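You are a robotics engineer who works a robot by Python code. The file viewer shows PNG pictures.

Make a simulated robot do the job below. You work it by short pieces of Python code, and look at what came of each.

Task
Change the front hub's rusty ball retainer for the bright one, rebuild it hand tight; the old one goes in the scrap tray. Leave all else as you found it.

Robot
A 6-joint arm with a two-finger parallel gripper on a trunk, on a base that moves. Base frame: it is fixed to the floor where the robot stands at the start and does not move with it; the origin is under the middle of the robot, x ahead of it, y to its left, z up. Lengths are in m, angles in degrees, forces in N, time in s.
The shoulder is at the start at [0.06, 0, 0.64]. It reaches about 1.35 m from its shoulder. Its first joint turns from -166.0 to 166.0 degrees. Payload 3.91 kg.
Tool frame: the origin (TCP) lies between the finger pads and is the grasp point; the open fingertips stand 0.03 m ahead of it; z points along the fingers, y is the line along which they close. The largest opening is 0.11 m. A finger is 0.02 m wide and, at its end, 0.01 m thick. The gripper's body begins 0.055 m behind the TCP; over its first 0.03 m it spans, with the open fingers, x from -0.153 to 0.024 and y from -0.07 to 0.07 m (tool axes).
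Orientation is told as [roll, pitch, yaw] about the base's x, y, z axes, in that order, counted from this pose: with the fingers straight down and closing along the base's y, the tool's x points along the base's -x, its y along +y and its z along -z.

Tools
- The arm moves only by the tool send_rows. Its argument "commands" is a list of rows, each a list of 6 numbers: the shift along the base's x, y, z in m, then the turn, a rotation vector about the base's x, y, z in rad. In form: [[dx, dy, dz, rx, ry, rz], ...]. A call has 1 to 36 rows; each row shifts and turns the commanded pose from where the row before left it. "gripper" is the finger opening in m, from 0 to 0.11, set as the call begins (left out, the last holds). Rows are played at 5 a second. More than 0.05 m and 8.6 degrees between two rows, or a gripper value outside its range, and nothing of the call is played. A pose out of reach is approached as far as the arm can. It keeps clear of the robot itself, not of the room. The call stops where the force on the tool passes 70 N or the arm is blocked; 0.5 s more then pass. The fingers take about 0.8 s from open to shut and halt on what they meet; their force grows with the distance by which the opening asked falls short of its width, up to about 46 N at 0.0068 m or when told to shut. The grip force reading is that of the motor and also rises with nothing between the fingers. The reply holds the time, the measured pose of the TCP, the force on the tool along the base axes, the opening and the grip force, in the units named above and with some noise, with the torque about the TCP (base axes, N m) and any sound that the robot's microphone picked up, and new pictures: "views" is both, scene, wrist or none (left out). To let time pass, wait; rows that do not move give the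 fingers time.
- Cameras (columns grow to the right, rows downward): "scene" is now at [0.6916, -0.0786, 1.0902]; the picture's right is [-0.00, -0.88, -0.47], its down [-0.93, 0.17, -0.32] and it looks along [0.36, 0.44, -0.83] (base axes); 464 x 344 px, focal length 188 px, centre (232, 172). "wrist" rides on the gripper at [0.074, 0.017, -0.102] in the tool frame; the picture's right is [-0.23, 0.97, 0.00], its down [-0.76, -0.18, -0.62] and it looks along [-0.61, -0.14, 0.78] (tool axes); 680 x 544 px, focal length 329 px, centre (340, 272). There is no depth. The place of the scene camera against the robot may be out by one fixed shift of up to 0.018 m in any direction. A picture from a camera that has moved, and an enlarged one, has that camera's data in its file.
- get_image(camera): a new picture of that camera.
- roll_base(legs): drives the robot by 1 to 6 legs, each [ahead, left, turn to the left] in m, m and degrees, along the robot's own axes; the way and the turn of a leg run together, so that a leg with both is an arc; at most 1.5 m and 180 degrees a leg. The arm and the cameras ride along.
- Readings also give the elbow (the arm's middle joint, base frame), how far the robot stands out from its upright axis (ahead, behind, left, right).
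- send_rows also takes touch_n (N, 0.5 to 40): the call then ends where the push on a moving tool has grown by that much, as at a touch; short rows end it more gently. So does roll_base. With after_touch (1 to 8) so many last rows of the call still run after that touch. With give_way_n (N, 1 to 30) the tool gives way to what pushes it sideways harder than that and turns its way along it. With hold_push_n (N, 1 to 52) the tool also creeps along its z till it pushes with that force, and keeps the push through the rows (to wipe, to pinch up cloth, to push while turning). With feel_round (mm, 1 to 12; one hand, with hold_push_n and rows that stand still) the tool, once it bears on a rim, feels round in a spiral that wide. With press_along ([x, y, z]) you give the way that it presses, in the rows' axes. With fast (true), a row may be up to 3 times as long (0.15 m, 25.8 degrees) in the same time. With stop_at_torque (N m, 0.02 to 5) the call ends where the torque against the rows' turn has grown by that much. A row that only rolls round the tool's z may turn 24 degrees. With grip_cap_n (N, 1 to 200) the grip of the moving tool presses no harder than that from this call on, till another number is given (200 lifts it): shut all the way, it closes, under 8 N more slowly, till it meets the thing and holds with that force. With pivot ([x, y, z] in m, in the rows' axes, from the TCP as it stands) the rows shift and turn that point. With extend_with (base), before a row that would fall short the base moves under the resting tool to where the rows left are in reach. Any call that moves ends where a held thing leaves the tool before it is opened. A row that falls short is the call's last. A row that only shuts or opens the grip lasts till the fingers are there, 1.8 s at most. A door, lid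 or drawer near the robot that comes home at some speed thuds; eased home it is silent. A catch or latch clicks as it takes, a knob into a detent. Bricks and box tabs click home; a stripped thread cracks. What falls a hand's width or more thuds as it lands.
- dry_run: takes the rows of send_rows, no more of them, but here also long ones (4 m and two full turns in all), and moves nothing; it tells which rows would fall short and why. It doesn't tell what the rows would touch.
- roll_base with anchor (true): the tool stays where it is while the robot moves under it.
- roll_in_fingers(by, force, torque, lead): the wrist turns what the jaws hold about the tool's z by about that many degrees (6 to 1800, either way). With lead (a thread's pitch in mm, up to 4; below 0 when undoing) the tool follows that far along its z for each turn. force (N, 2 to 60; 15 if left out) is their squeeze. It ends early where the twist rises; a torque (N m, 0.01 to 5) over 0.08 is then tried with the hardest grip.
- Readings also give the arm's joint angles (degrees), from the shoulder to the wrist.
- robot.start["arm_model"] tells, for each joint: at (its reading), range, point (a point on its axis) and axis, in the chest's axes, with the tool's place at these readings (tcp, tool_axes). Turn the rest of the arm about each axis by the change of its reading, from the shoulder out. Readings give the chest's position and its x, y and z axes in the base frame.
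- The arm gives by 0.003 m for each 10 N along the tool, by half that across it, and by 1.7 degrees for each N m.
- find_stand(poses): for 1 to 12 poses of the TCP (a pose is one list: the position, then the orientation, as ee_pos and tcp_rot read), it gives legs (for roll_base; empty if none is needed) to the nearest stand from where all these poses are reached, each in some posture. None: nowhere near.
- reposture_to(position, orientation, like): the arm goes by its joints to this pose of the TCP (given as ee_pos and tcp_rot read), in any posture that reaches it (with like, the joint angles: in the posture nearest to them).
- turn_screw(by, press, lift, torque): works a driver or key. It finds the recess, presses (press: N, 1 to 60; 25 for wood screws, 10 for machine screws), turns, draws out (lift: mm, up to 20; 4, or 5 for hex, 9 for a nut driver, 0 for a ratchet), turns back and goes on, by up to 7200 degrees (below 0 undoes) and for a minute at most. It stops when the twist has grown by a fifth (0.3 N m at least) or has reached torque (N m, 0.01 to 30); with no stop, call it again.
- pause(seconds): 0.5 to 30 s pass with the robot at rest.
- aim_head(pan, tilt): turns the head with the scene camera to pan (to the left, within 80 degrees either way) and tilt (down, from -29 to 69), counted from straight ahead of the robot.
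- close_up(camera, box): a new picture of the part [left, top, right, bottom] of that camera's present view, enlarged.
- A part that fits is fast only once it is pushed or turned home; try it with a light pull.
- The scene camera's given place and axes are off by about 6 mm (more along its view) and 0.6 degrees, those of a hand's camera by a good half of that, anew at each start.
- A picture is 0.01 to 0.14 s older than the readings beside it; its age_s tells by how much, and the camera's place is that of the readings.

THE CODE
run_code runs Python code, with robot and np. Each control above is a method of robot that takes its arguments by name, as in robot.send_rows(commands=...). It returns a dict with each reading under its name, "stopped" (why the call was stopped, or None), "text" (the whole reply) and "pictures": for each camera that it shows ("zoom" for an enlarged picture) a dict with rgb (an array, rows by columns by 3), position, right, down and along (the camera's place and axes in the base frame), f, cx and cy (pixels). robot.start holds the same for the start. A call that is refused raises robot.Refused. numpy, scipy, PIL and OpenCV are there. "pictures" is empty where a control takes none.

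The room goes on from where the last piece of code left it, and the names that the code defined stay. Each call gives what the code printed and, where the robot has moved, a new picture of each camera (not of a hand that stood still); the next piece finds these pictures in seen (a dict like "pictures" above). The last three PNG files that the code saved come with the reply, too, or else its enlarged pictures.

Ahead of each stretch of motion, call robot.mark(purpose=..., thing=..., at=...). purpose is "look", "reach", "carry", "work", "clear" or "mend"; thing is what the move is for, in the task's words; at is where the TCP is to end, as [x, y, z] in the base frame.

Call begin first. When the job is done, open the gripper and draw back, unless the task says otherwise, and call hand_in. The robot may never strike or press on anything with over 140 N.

Request:
begin()

```text
The code runs in /workdir/runs/start0.
clock: 0.0
ee_pos: [0.5427, -0.1242, 1.0465]
tcp_rot: [0.0, 0.0, 0.0]
contact_force: [0.0, -0.6, -0.1]
moment: [0.01, 0.0, -0.01]
finger_gap: 0.11
gripper_force: 0.1
joint angles: [14.4, -9.6, 0.0, 102.3, 0.1, 87.2, -14.4]
elbow: [0.0082, 0.0133, 1.2332]
robot x, y, heading: [-0.0015, -0.0015, 0.0]
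stands out: [0.697, 0.305, 0.305, 0.305]
chest position: [0.063, -0.0013, 0.639]
chest axes: [[1.0, 0.0, -0.0022], [0.0, 1.0, 0.0003], [0.0022, -0.0003, 1.0]]
head pan, tilt: [27.8, -20.9]
at 0 s; pictures: scene, wrist
```

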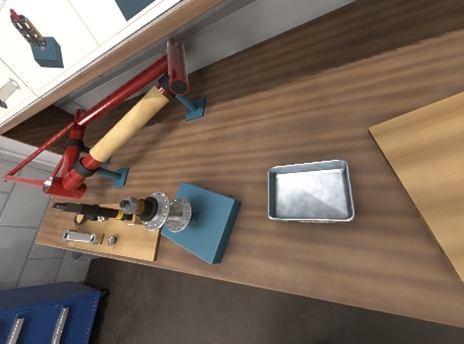

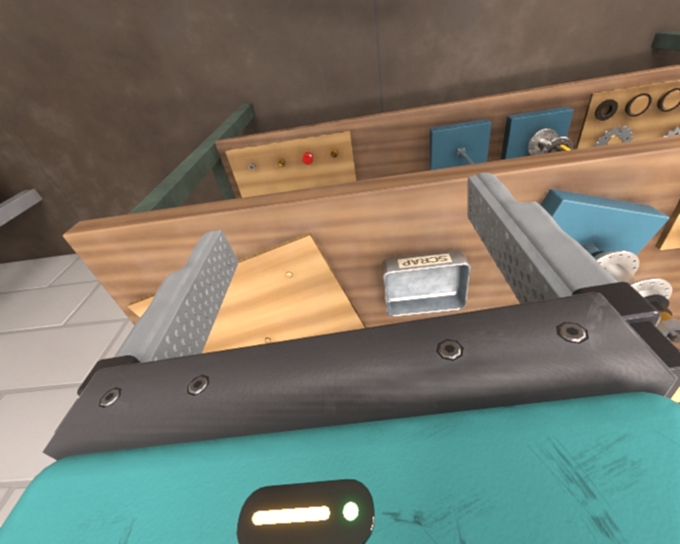

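```python
from PIL import Image
print(robot.start.keys())
print(robot.start['text'])
print(robot.start['arm_model'])
for k,v in robot.start['pictures'].items():
    print(k,{a:b for a,b in v.items() if a!='rgb'})
r=robot.close_up(camera='scene',box=[30,160,250,290])
print(r['text'])
z=r['pictures']['zoom']; print(z['rgb'].shape,{a:b for a,b in z.items() if a!='rgb'})
r=robot.close_up(camera='scene',box=[40,180,140,260])
r=robot.close_up(camera='scene',box=[110,175,210,250])
```

```text
dict_keys(['stopped', 'text', 'clock', 'ee_pos', 'tcp_rot', 'contact_force', 'moment', 'finger_gap', 'gripper_force', 'joint angles', 'elbow', 'robot x, y, heading', 'stands out', 'chest position', 'chest axes', 'head pan, tilt', 'pictures', 'arm_model'])
clock: 0.0
ee_pos: [0.5427, -0.1242, 1.0465]
tcp_rot: [0.0, 0.0, 0.0]
contact_force: [0.0, -0.6, -0.1]
moment: [0.01, 0.0, -0.01]
finger_gap: 0.11
gripper_force: 0.1
joint angles: [14.4, -9.6, 0.0, 102.3, 0.1, 87.2, -14.4]
elbow: [0.0082, 0.0133, 1.2332]
robot x, y, heading: [-0.0015, -0.0015, 0.0]
stands out: [0.697, 0.305, 0.305, 0.305]
chest position: [0.063, -0.0013, 0.639]
chest axes: [[1.0, 0.0, -0.0022], [0.0, 1.0, 0.0003], [0.0022, -0.0003, 1.0]]
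head pan, tilt: [27.8, -20.9]
{'at': [14.45, -9.61, 0.0, 102.27, 0.05, 87.21, -14.43], 'range': [[-164.0, 164.0], [-84.0, 118.0], [0.0, 0.0], [2.0, 147.0], [-164.0, 164.0], [-115.0, 115.0], [-172.0, 172.0]], 'point': [[-0.0011, 0.0002, -0.1493], [-0.0014, 0.0002, 0.0007], [-0.0305, 0.0077, 0.1759], [-0.0544, 0.0137, 0.5927], [0.117, -0.0305, 0.6312], [0.477, -0.1232, 0.6147], [0.4773, -0.1232, 0.5447]], 'axis': [[0.0022, -0.0003, -1.0], [0.2495, 0.9684, 0.0002], [0.0, 0.0, 0.0], [0.2495, 0.9684, 0.0002], [0.9674, -0.2493, -0.0442], [0.2496, 0.9684, 0.0012], [0.0046, 0.0, -1.0]], 'slides': [False, False, False, False, False, False, False], 'tcp': [0.478, -0.1232, 0.4097], 'tool_axes': [[-1.0, 0.0004, -0.0046], [0.0004, 1.0, 0.0], [0.0046, 0.0, -1.0]]}
scene {'position': array([ 0.6916, -0.0786,  1.0902]), 'right': array([-2.000e-04, -8.845e-01, -4.665e-01]), 'down': array([-0.9338,  0.1671, -0.3164]), 'along': array([ 0.3578,  0.4355, -0.826 ]), 'f': 187.9, 'cx': 232.0, 'cy': 172.0, 'age_s': 0.031}
wrist {'position': array([ 0.4696, -0.1065,  1.1482]), 'right': array([2.259e-01, 9.741e-01, 8.000e-04]), 'down': array([ 0.7607, -0.1769,  0.6245]), 'along': array([ 0.6085, -0.1405, -0.7811]), 'f': 329.2, 'cx': 340.0, 'cy': 272.0, 'age_s': 0.03}
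2.11 times; it has an f, cx and cy of its own
(344, 464, 3) {'position': array([ 0.6916, -0.0786,  1.0902]), 'right': array([-2.000e-04, -8.845e-01, -4.665e-01]), 'down': array([-0.9338,  0.1671, -0.3164]), 'along': array([ 0.3578,  0.4355, -0.826 ]), 'f': 396.3, 'cx': 426.0, 'cy': 60.2, 'age_s': 0.031}
at 0 s; pictures: 002_zoom.png, 003_zoom.png, 004_zoom.png
```

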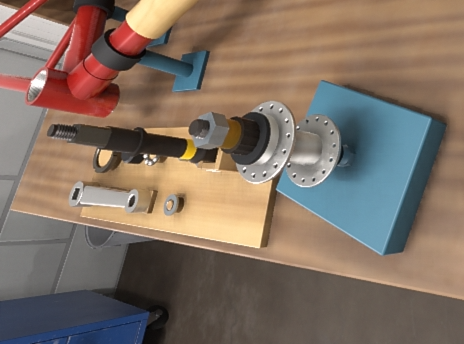

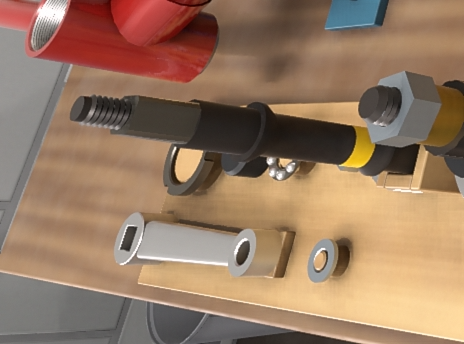

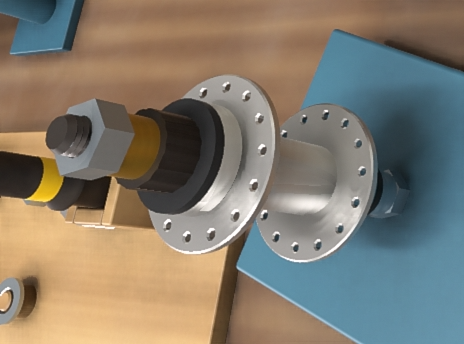

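```python
import cv2
def mosaic(cam, box, s=4):
    W,H=(464,344) if cam=='scene' else (680,544)
    l,t,r_,b=box
    w,h=W//s,H//s
    nx=int(np.ceil((r_-l)/w)); ny=int(np.ceil((b-t)/h))
    base=robot.get_image(camera=cam)['pictures'][cam]
    out=np.zeros((int((b-t)*s),int((r_-l)*s),3),np.uint8)
    for j in range(ny):
        for i in range(nx):
            x0=min(l+i*w,W-w); y0=min(t+j*h,H-h)
            z=robot.close_up(camera=cam,box=[x0,y0,x0+w,y0+h])['pictures']['zoom']
            k=base['f']*s/z['f']
            M=np.array([[k,0,(base['cx']-l)*s-k*z['cx']+0.5*k-0.5],[0,k,(base['cy']-t)*s-k*z['cy']+0.5*k-0.5]])
            im=cv2.warpAffine(z['rgb'],M,(out.shape[1],out.shape[0]),flags=cv2.INTER_LINEAR,borderMode=cv2.BORDER_REPLICATE)
            m=cv2.warpAffine(np.ones(z['rgb'].shape[:2],np.uint8),M,(out.shape[1],out.shape[0]),flags=cv2.INTER_NEAREST)
            out[m>0]=im[m>0]
    d=dict(base); d['rgb']=out; d['f']=base['f']*s; d['cx']=(base['cx']-l)*s; d['cy']=(base['cy']-t)*s
    return d
def save(d,name):
    Image.fromarray(d['rgb'] if isinstance(d,dict) else d).save(name)
S0=mosaic('scene',[0,0,464,344],4); save(S0,'S0.png')
W0=mosaic('wrist',[340,60,680,380],4); save(W0,'W0.png')
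W0b=mosaic('wrist',[60,80,400,380],4); save(W0b,'W0b.png')
```

```text
at 0 s; pictures: S0.png, W0.png, W0b.png
```

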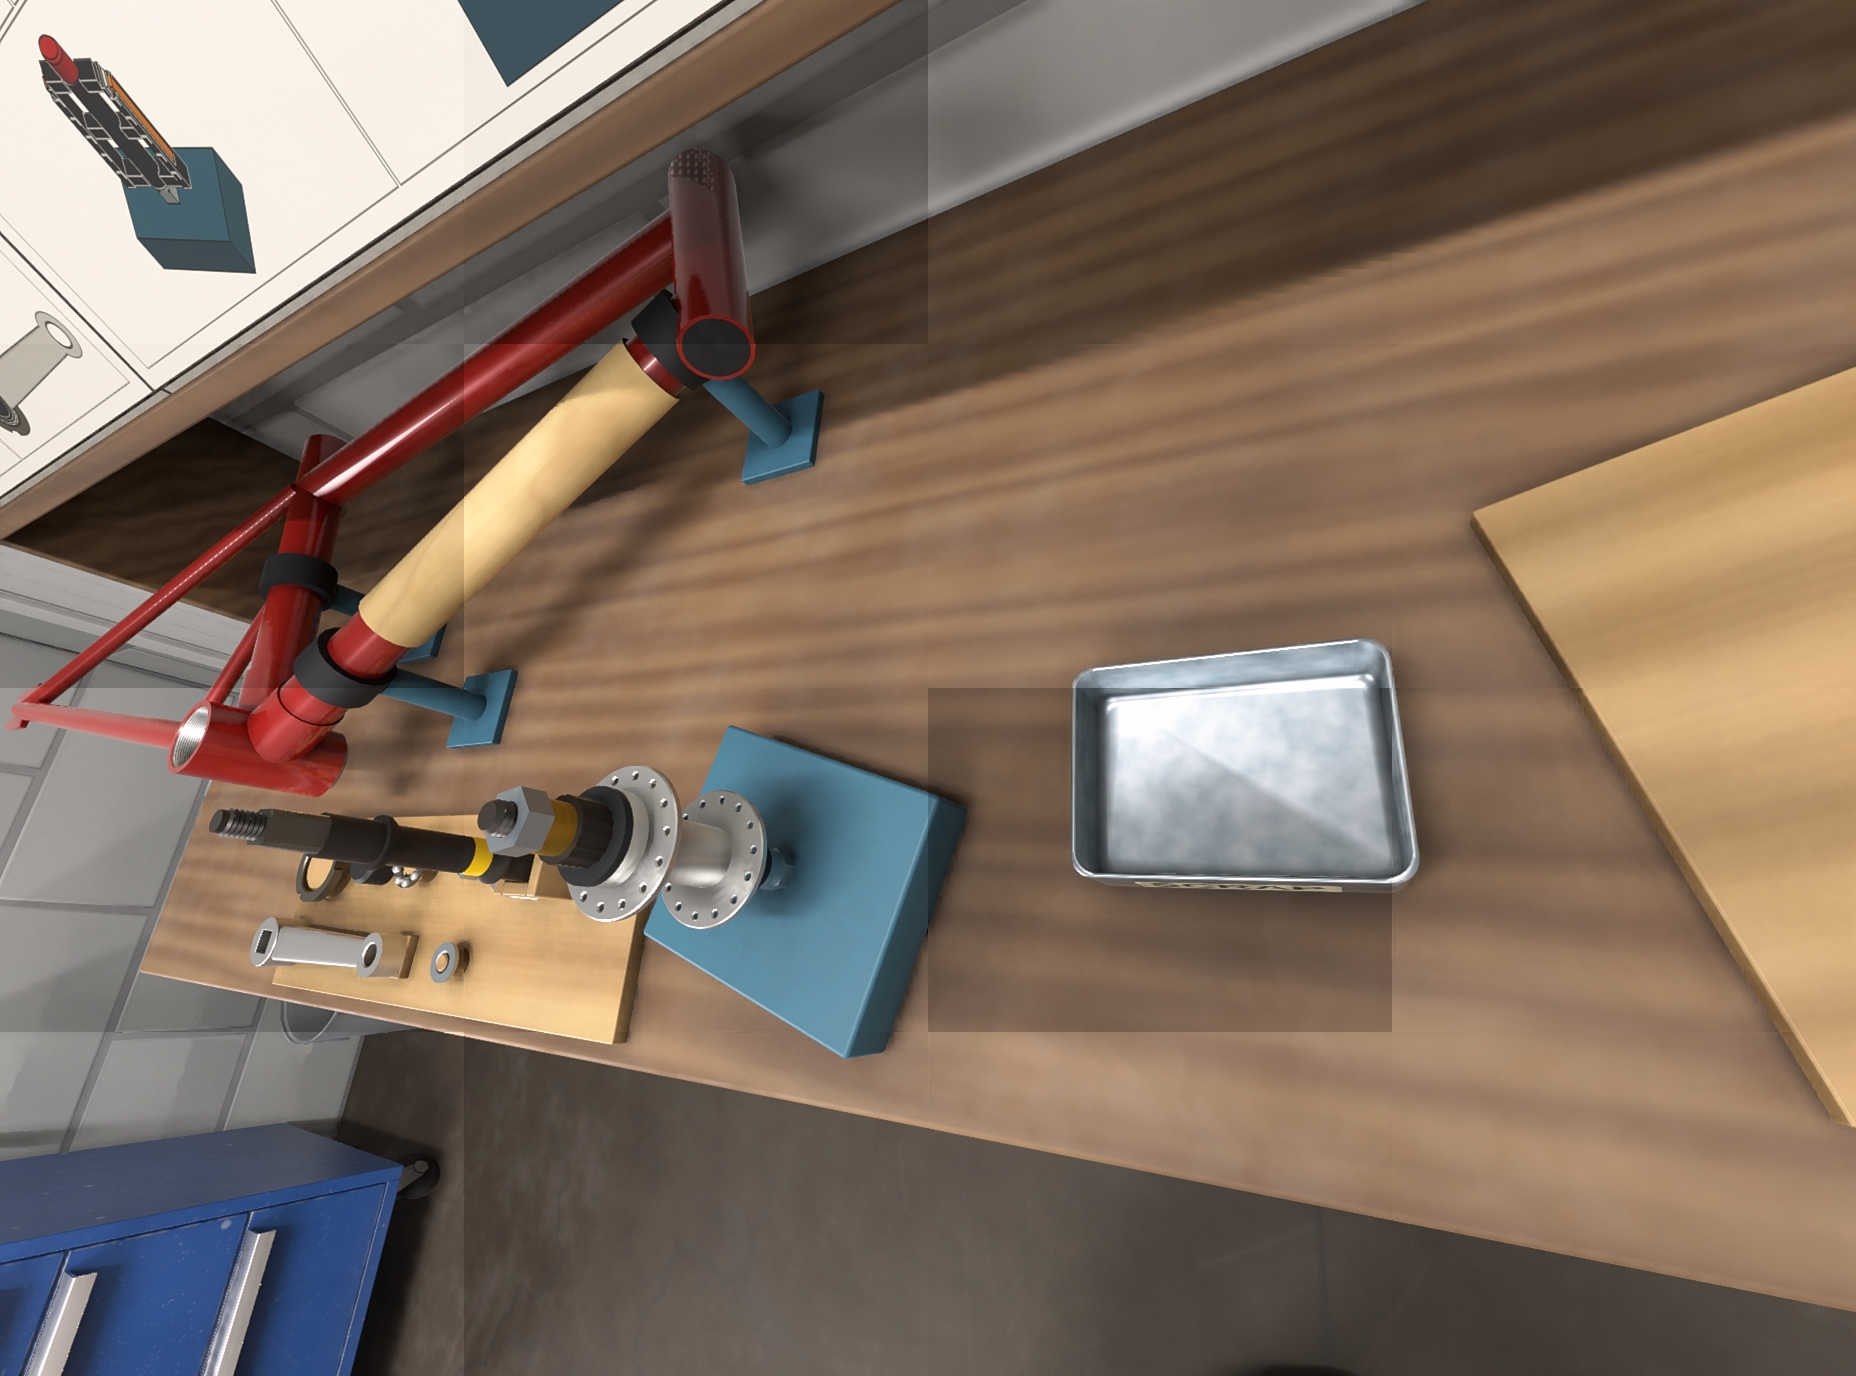

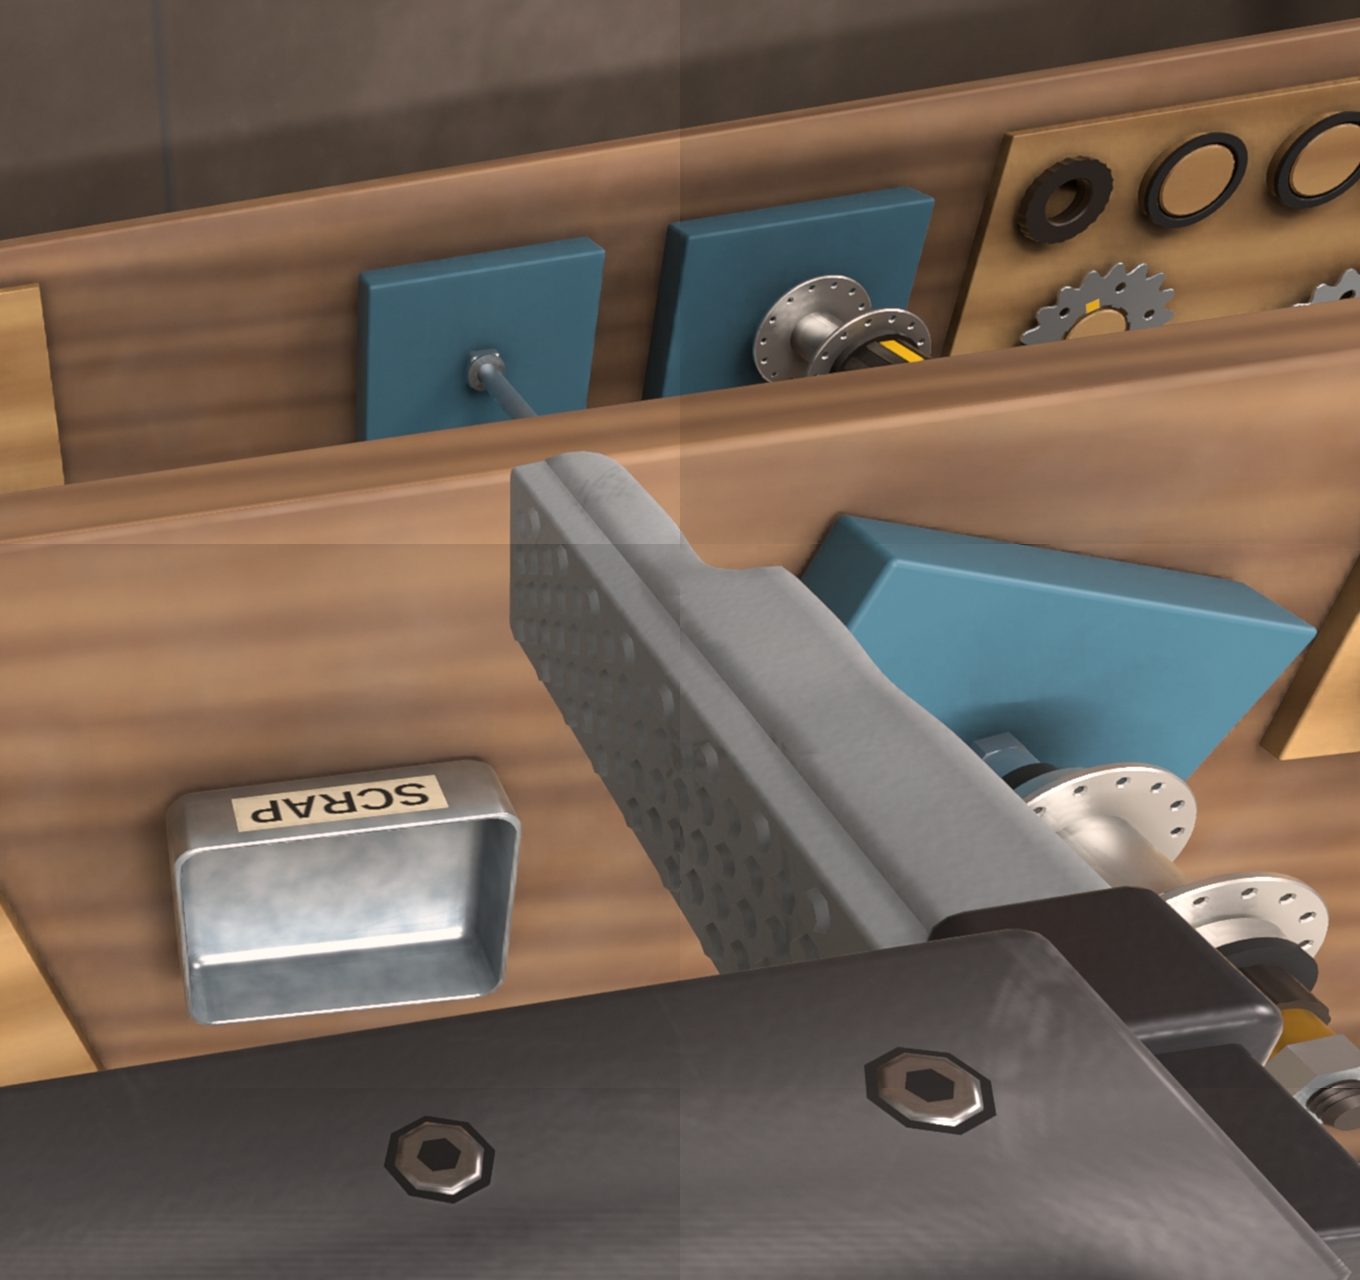

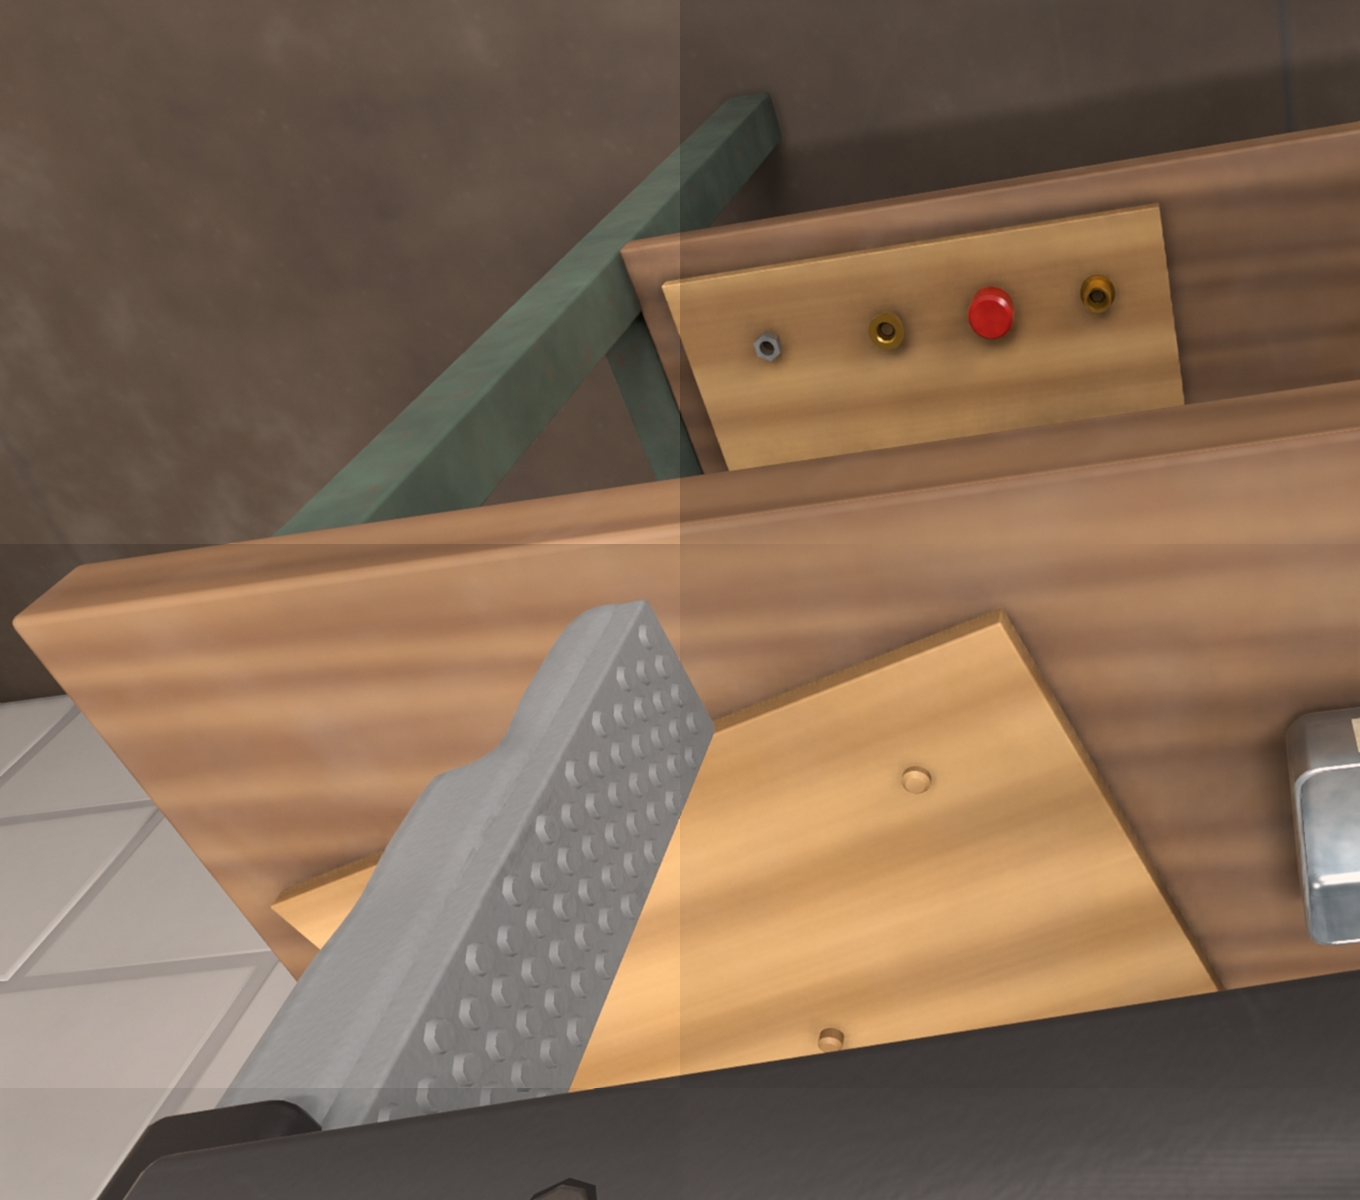

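```python
def ray(p,u,v):
    d=np.array(p['along'])+np.array(p['right'])*(u-p['cx'])/p['f']+np.array(p['down'])*(v-p['cy'])/p['f']
    return np.array(p['position']),d/np.linalg.norm(d)
def tri(*obs):
    A=np.zeros((3,3));b=np.zeros(3);rs=[ray(*o) for o in obs]
    for o,d in rs:
        M=np.eye(3)-np.outer(d,d);A+=M;b+=M@o
    x=np.linalg.solve(A,b)
    return x.round(4),[round(float(np.linalg.norm(np.cross(x-o,d))),4) for o,d in rs]
def onz(p,u,v,z):
    o,d=ray(p,u,v);return (o+d*(z-o[2])/d[2]).round(4)
def proj(p,X):
    q=np.array(X)-p['position'];w=q@p['along']
    return np.array([p['cx']+p['f']*(q@p['right'])/w,p['cy']+p['f']*(q@p['down'])/w]).T
print('base top',tri((S0,848,1057),(W0,897,560)))
print('base bot',tri((S0,885,1050),(W0,843,515)))
print('base top2',tri((S0,645,932),(W0,1315,630)))
print('board',tri((S0,1850,1125),(W0b,1003,612)))
print('partsboard',tri((S0,612,1043),(W0,1282,758)))
print('axle',tri((S0,490,818),(W0,1352,1112)))
```

```text
base top (array([0.6654, 0.0791, 0.8477]), [0.0013, 0.0013])
base bot (array([0.6656, 0.0795, 0.8212]), [0.0018, 0.0018])
base top2 (array([0.7091, 0.1849, 0.8492]), [0.0001, 0.0001])
board (array([ 0.6603, -0.1801,  0.8176]), [0.006, 0.006])
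partsboard (array([0.6744, 0.1084, 0.929 ]), [0.0025, 0.0025])
axle (array([0.7291, 0.1084, 0.9756]), [0.0014, 0.0014])
at 0 s; pictures: none, as the robot has not moved
```

```python
robot.mark(purpose='look',thing='bright ball retainer',at=[0.5427,-0.1242,1.0465])
r=robot.aim_head(pan=-25,tilt=-15)
print(r['text'])
S1=mosaic('scene',[0,0,464,344],4); save(S1,'S1.png')
print({a:b for a,b in S1.items() if a!='rgb'})
```

```text
clock: 1.6
ee_pos: [0.5428, -0.1245, 1.0465]
tcp_rot: [0.1, 0.0, 0.0]
contact_force: [0.0, -0.9, 0.2]
moment: [0.02, 0.0, -0.01]
finger_gap: 0.11
gripper_force: 0.1
joint angles: [14.5, -9.6, 0.0, 102.3, 0.1, 87.3, -14.5]
elbow: [0.0094, 0.0143, 1.2316]
robot x, y, heading: [-0.0015, -0.0015, 0.0]
stands out: [0.69, 0.305, 0.305, 0.305]
chest position: [0.063, -0.0013, 0.639]
chest axes: [[1.0, 0.0, -0.0022], [0.0, 1.0, 0.0003], [0.0022, -0.0003, 1.0]]
head pan, tilt: [-24.9, -15.1]
{'position': array([ 0.6814, -0.1679,  1.0823]), 'right': array([-1.000e-04, -9.071e-01,  4.209e-01]), 'down': array([-0.9657, -0.1091, -0.2355]), 'along': array([ 0.2595, -0.4065, -0.876 ]), 'f': 751.6, 'cx': 928.0, 'cy': 688.0, 'age_s': 0.038}
at 2 s; pictures: scene, wrist, S1.png
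```

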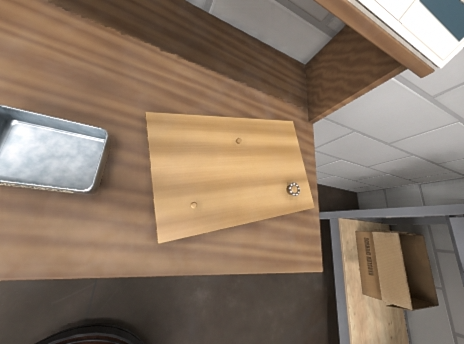

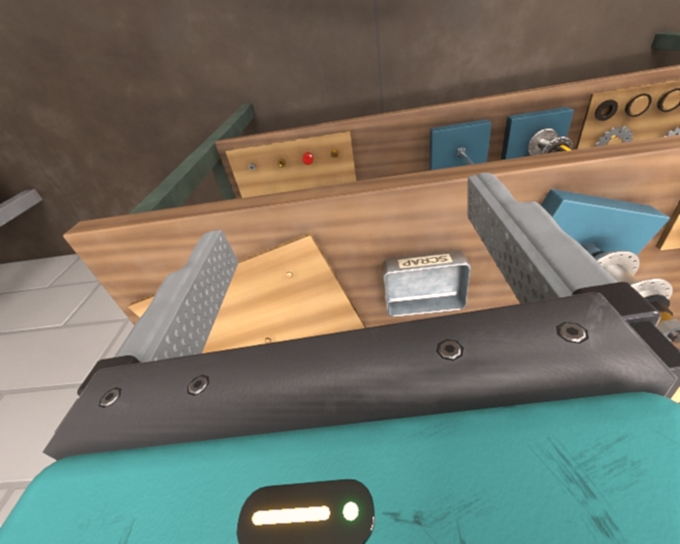

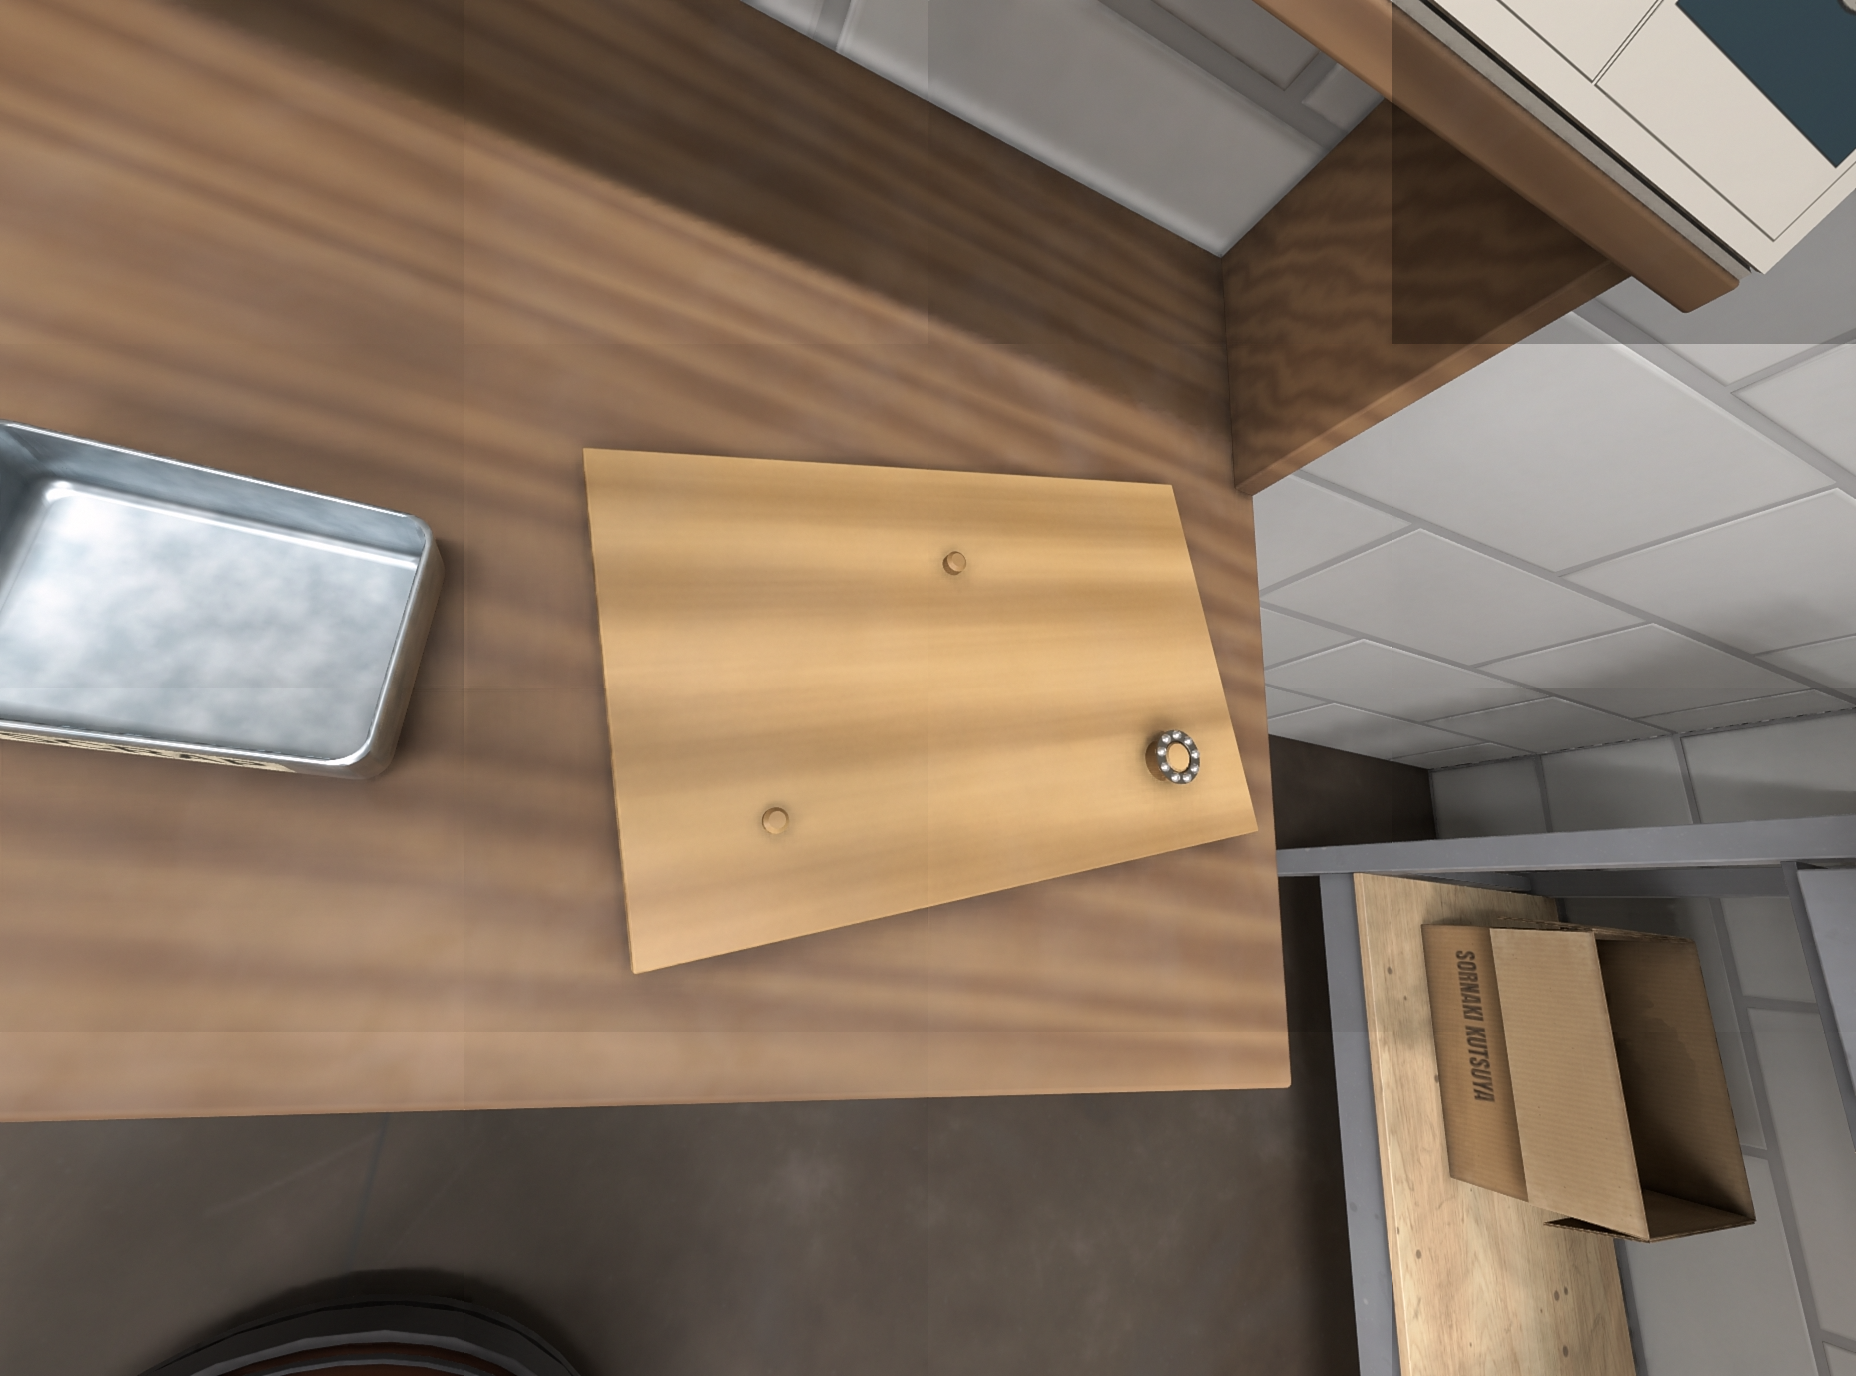

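```python
def zoom(cam,u,v,s=6,name=None,up=2):
    W,H=(464,344) if cam=='scene' else (680,544)
    w,h=W/s,H/s
    l=float(np.clip(u-w/2,0,W-w));t=float(np.clip(v-h/2,0,H-h))
    z=dict(robot.close_up(camera=cam,box=[l,t,l+w,t+h])['pictures']['zoom'])
    if up!=1:
        z['rgb']=cv2.resize(z['rgb'],None,fx=up,fy=up,interpolation=cv2.INTER_CUBIC)
        z['f']*=up;z['cx']*=up;z['cy']*=up
    if name: save(z,name)
    return z
Zb=zoom('scene',294,189,12,'a.png')
Zp1=zoom('scene',194,205,12,'b.png')
Zp2=zoom('scene',239,141,12,'c.png')
print(Zb['f'],Zb['cx'],Zb['cy'])
print('peg1',tri((S1,777,820),(W0b,916,782)))
print('peg2',tri((S1,957,561),(W0b,831,1043)))
print('corner',tri((S1,635,972),(W0b,1000,623)))
print('corner2',tri((S1,1257,829),(W0b,272,907)))
print('corner3',tri((S1,585,449),(S0,1477,512)))
print('bench corner',tri((S1,1290,1085),(W0b,15,622)))
```

```text
4517.2 -1026.6 -64.8
peg1 (array([ 0.7037, -0.2262,  0.8363]), [0.0015, 0.0015])
peg2 (array([ 0.8032, -0.289 ,  0.8459]), [0.0007, 0.0007])
corner (array([ 0.6583, -0.1871,  0.8296]), [0.0019, 0.0019])
corner2 (array([ 0.7082, -0.4506,  0.8324]), [0.0019, 0.0019])
corner3 (array([ 0.866 , -0.1542,  0.7591]), [0.0002, 0.0002])
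bench corner (array([ 0.5985, -0.4671,  0.8193]), [0.0014, 0.0014])
at 2 s; pictures: a.png, b.png, c.png
```

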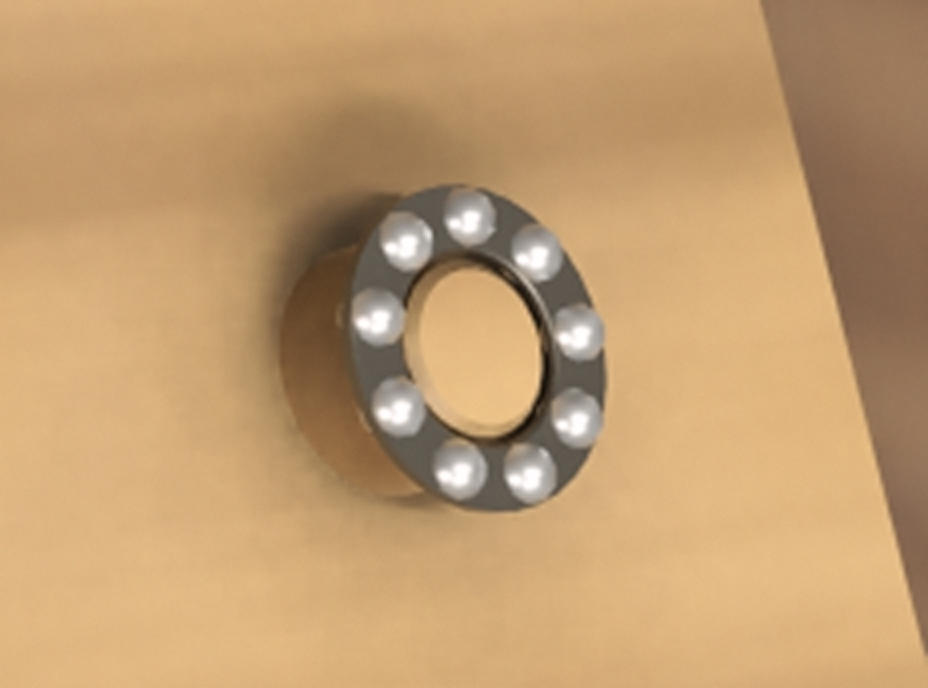

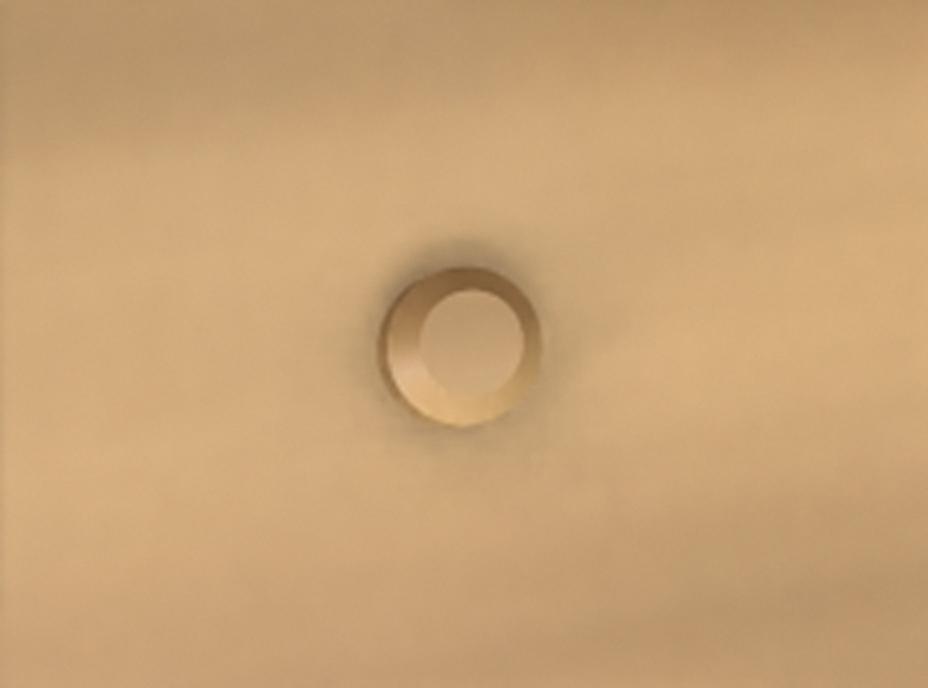

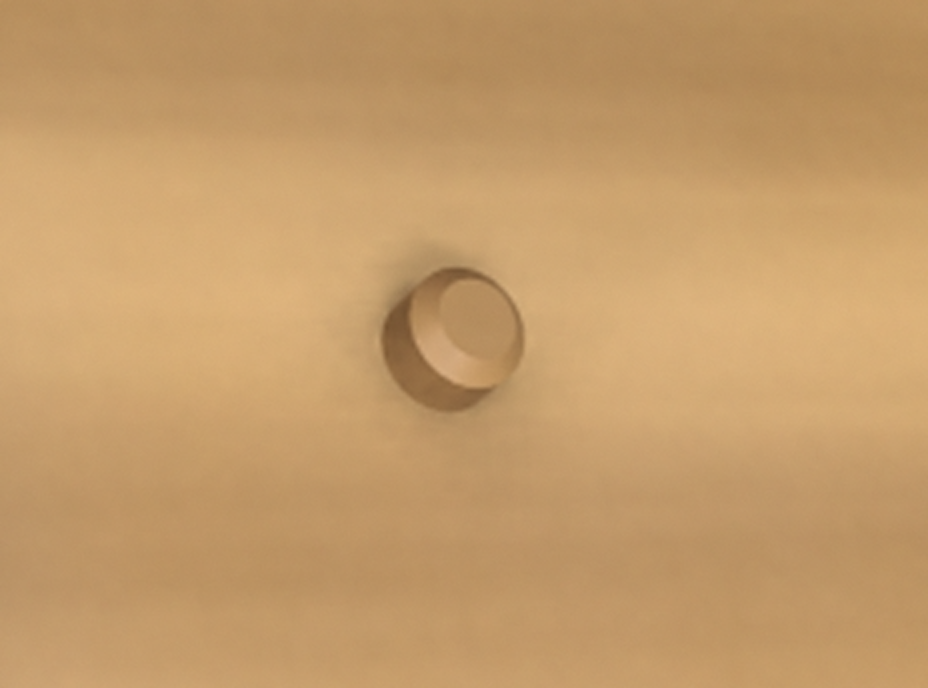

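```python
def height(p,u,v,xy):
    o,d=ray(p,u,v); t=((np.array(xy)-o[:2])@d[:2])/(d[:2]@d[:2]); return (o+t*d).round(4)
for z in (0.83,0.85,0.87):
    b=onz(S0,520,865,z); print('spindle',b,height(S0,218,822,b[:2]))
b=onz(S0,480,705,0.826);print('post',b,height(S0,345,675,b[:2]))
b=onz(S0,780,435,0.826);print('post2',b,height(S0,675,335,b[:2]))
for z in (0.96,0.98,1.0): print('BB top',onz(S0,190,738,z))
b=onz(S1,1240,490,0.82);print('shelf side',b,height(S1,1615,265,b[:2]))
print('corner3',onz(S0,1477,512,0.83),onz(S1,585,449,0.83))
print('bright',onz(Zb,480,348,0.85),onz(Zb,395,370,0.83))
print('tray',[onz(S0,*p,0.85) for p in [(1075,672),(1385,635),(1420,882),(1075,878)]])
Image.fromarray(cv2.resize(S0['rgb'][740:940,460:700],None,fx=5,fy=5,interpolation=cv2.INTER_CUBIC)).save('a.png')
for P in ([0.729,0.108,0.98],[0.729,0.108,1.06],[0.70,-0.226,0.86],[0.80,-0.29,0.86],[0.735,-0.41,0.87]):
    print(robot.find_stand(poses=[P+[0,0,0]])['text'])
```

```text
spindle [0.7471 0.3053 0.83  ] [0.7481 0.3052 0.9599]
spindle [0.7428 0.2758 0.85  ] [0.7438 0.2757 0.9699]
spindle [0.7385 0.2463 0.87  ] [0.7394 0.2462 0.9799]
post [0.8519 0.3814 0.826 ] [0.8461 0.3833 0.9008]
post2 [0.9745 0.1544 0.826 ] [0.9747 0.1541 0.9052]
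BB top [0.7906 0.3616 0.96  ]
BB top [0.7754 0.294  0.98  ]
BB top [0.7602 0.2264 1.    ]
shelf side [ 0.8923 -0.4774  0.82  ] [ 0.8928 -0.4771  0.9878]
corner3 [ 0.8288 -0.1381  0.83  ] [ 0.8253 -0.1572  0.83  ]
bright [ 0.7339 -0.3885  0.85  ] [ 0.7362 -0.3992  0.83  ]
tray [array([ 0.7912, -0.0103,  0.85  ]), array([ 0.7852, -0.1038,  0.85  ]), array([ 0.7147, -0.0985,  0.85  ]), array([ 0.7209, -0.0052,  0.85  ])]
legs: []
legs: []
legs: []
legs: []
legs: []
at 2 s; pictures: scene, wrist, a.png
```

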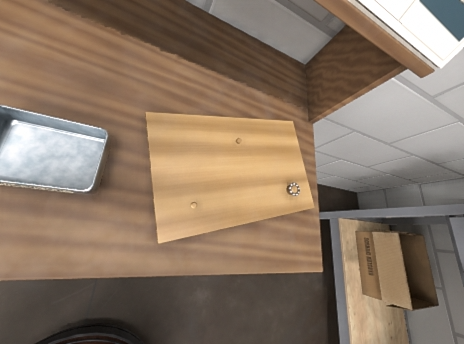

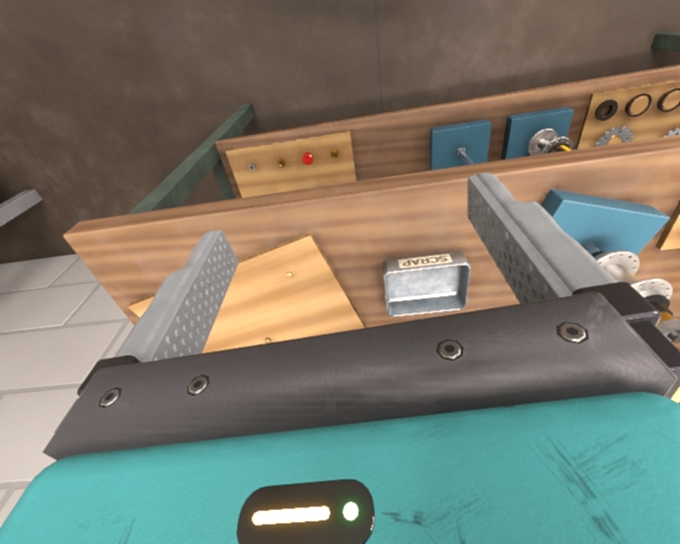

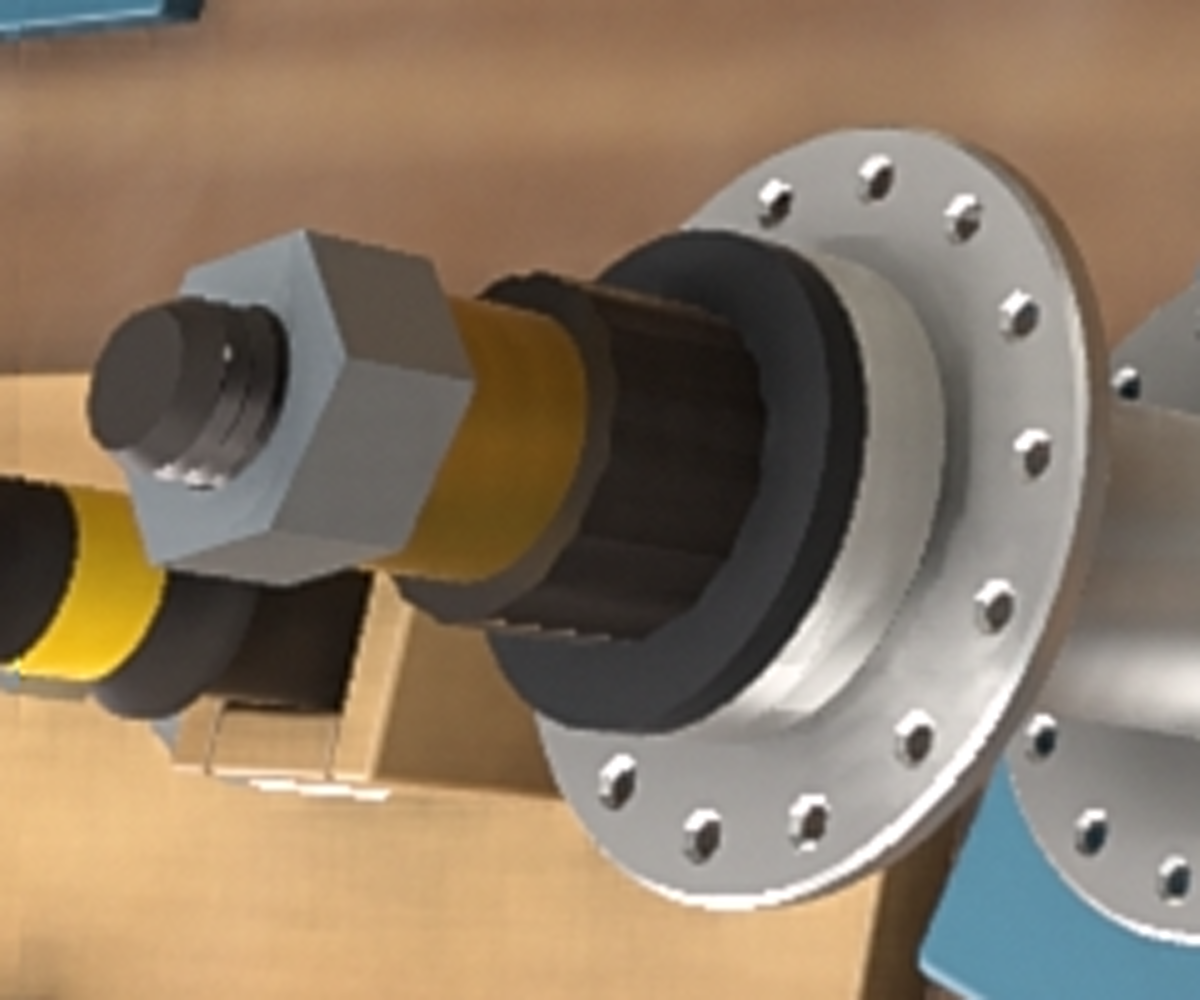

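```python
print('front edge S0',onz(S0,143,970,0.82),onz(S0,928,1122,0.82),onz(S0,1856,1310,0.82))
print('front edge S1',onz(S1,0,1120,0.82),onz(S1,1290,1085,0.82))
print('front edge W',onz(W0b,15,622,0.82),onz(W0,1360,355,0.82))
for z in (0.975,0.988,1.0):
    print('shelf lower edge',z,onz(S0,0,545,z),onz(S0,464,262,z),onz(S0,900,0,z),onz(S1,1255,0,z),onz(S1,1688,312,z))
import inspect
print([m for m in dir(robot) if not m.startswith('_')])
```

```text
front edge S0 [0.6961 0.7613 0.82  ] [0.643  0.0639 0.82  ] [ 0.6242 -0.1628  0.82  ]
front edge S1 [ 0.6308 -0.0564  0.82  ] [ 0.599  -0.4642  0.82  ]
front edge W [ 0.5986 -0.4684  0.82  ] [0.6499 0.1951 0.82  ]
shelf lower edge 0.975 [1.0167 0.8292 0.975 ] [0.9766 0.2062 0.975 ] [ 0.9608 -0.0086  0.975 ] [ 0.9384 -0.3256  0.975 ] [ 0.921  -0.5774  0.975 ]
shelf lower edge 0.988 [0.98   0.7268 0.988 ] [0.9444 0.1741 0.988 ] [ 0.9304 -0.0165  0.988 ] [ 0.9073 -0.3065  0.988 ] [ 0.8919 -0.5278  0.988 ]
shelf lower edge 1.0 [0.9462 0.6322 1.    ] [0.9147 0.1444 1.    ] [ 0.9023 -0.0238  1.    ] [ 0.8786 -0.2888  1.    ] [ 0.8651 -0.482   1.    ]
['Refused', 'start']
at 2 s; pictures: none, as the robot has not moved
```

```python
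C=np.array([onz(S0,460+u/5,740+v/5,0.970) for u,v in [(187,272),(305,230),(347,358),(270,535),(153,567)]])
print(C)
for i in range(4):
    d=C[i+1]-C[i];print(np.linalg.norm(d).round(4),np.degrees(np.arctan2(d[1],d[0])).round(1)%60)
print((C[0]+C[3])/2,(C[1]+C[4])/2)
```

```text
[[0.7366 0.1138 0.97  ]
 [0.7378 0.1045 0.97  ]
 [0.7305 0.0991 0.97  ]
 [0.7219 0.1025 0.97  ]
 [0.721  0.1115 0.97  ]]
0.0094 37.400000000000006
0.0091 36.5
0.0092 38.400000000000006
0.009 35.7
[0.72925 0.10815 0.97   ] [0.7294 0.108  0.97  ]
at 2 s; pictures: none, as the robot has not moved
```

```python
from scipy.spatial.transform import Rotation as Rot
R0=np.diag([-1.,1,-1])
last=r
def Rof(rpy): return Rot.from_euler('xyz',rpy,degrees=True)
def brief(r):
    print('t',r['clock'],'pos',r['ee_pos'],'rot',r['tcp_rot'],'F',r['contact_force'],'M',r['moment'],'gap',r['finger_gap'],'gf',r['gripper_force'],'stop',r['stopped'])
    known=('clock','ee_pos','tcp_rot','contact_force','moment','finger_gap','gripper_force','joint angles','elbow','robot x','stands out','chest','head pan')
    for l in r['text'].split('\n'):
        if not l.startswith(known): print('   >',l)
cmd={'p':np.array([0.5427,-0.1243,1.0465]),'R':Rof([0,0,0])}
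def send(rows,**k):
    global last
    rows=np.array(rows,float).reshape(-1,6)
    last=robot.send_rows(commands=rows.tolist(),**k)
    for w in rows:
        cmd['p']=cmd['p']+w[:3]; cmd['R']=Rot.from_rotvec(w[3:])*cmd['R']
    brief(last); return last
def sync():
    cmd['p']=np.array(last['ee_pos'],float);cmd['R']=Rof(last['tcp_rot'])
def path(pts,rpy=None,step=0.035,astep=6.5,nmin=2,cut=0.02):
    P=[cmd['p']]+[np.array(p,float) for p in pts]
    Q=[P[0]]
    for a,b,c in zip(P,P[1:],P[2:]):
        k=min(cut,np.linalg.norm(b-a)/2,np.linalg.norm(c-b)/2)
        s=b+(a-b)*k/np.linalg.norm(a-b);e=b+(c-b)*k/np.linalg.norm(c-b)
        Q+=[(1-t)**2*s+2*t*(1-t)*b+t*t*e for t in np.linspace(0,1,9)]
    Q=np.array(Q+[P[-1]]);L=np.r_[0,np.cumsum(np.linalg.norm(np.diff(Q,axis=0),axis=1))]
    rv=np.zeros(3) if rpy is None else (Rof(rpy)*cmd['R'].inv()).as_rotvec()
    n=min(36,max(nmin,int(np.ceil(1.5*L[-1]/step)),int(np.ceil(1.5*np.degrees(np.linalg.norm(rv))/astep))))
    t=np.linspace(0,1,n+1);s=3*t*t-2*t**3
    X=np.stack([np.interp(s*L[-1],L,Q[:,i]) for i in range(3)],1)
    return np.c_[np.diff(X,axis=0),np.outer(np.diff(s),rv)]
robot.mark(purpose='reach',thing='front hub locknut',at=[0.729,0.108,1.03])
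robot.aim_head(pan=0,tilt=15)
rows=path([[0.66,0.03,1.06],[0.729,0.108,1.055],[0.729,0.108,1.03]],[0,0,-23])
print(len(rows),robot.dry_run(commands=rows.tolist())['text'])
send(rows,gripper=0.04)
```

```text
14 every row is in reach
t 7.0 pos [0.7281, 0.1087, 1.0318] rot [-0.2, 0.2, -23.2] F [1.2, 0.1, 0.1] M [0.02, 0.01, -0.03] gap 0.0398 gf 0.1 stop None
   > joints allow a turn about the tool's z of: [140.0, -200.0]
at 7 s; pictures: scene, wrist
```

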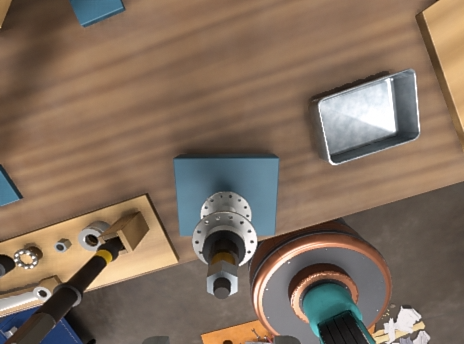

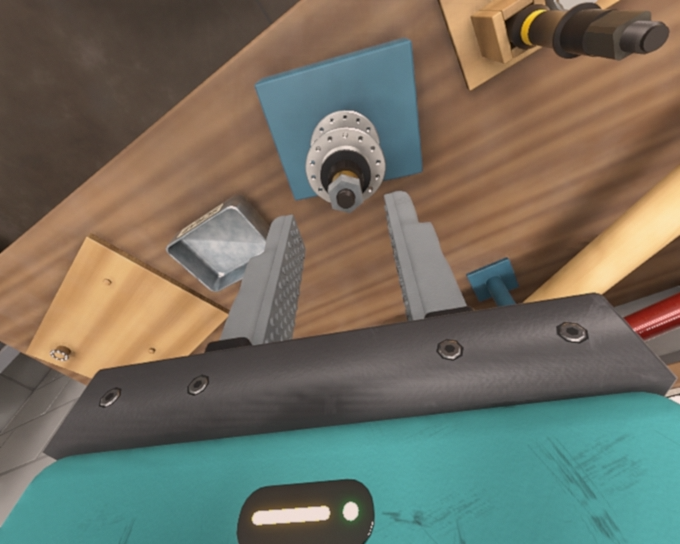

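```python
def toolframe(r=None):
    r=r or last
    return np.array(r['ee_pos']),Rof(r['tcp_rot']).as_matrix()@R0
def intool(p,r=None):
    t,R=toolframe(r)
    d=dict(p);d['position']=R.T@(p['position']-t)
    for k in('right','down','along'):d[k]=R.T@p[k]
    return d
for c in('scene','wrist'):
    d=intool(seen[c]);print(c,[d[k].round(4) for k in('position','right','down','along')])
S2=mosaic('scene',[0,0,464,344],4)
W2=mosaic('wrist',[0,0,680,408],4)
S2z=zoom('scene',224,262,4,'a.png')
W2z=zoom('wrist',345,200,4,'b.png')
g=robot.get_image(camera='scene');print(g.keys(),g['text'])
r2=last
```

```text
scene [array([-0.0795, -0.    , -0.0133]), array([-0.0016, -1.    ,  0.001 ]), array([ 0.9664, -0.0018, -0.257 ]), array([2.569e-01, 5.000e-04, 9.664e-01])]
wrist [array([ 0.0744,  0.017 , -0.1012]), array([-0.227 ,  0.9739, -0.0011]), array([-0.7601, -0.178 , -0.6248]), array([-0.6088, -0.1411,  0.7808])]
dict_keys(['stopped', 'text', 'taken', 'pictures']) taken
at 7 s; pictures: a.png, b.png
```

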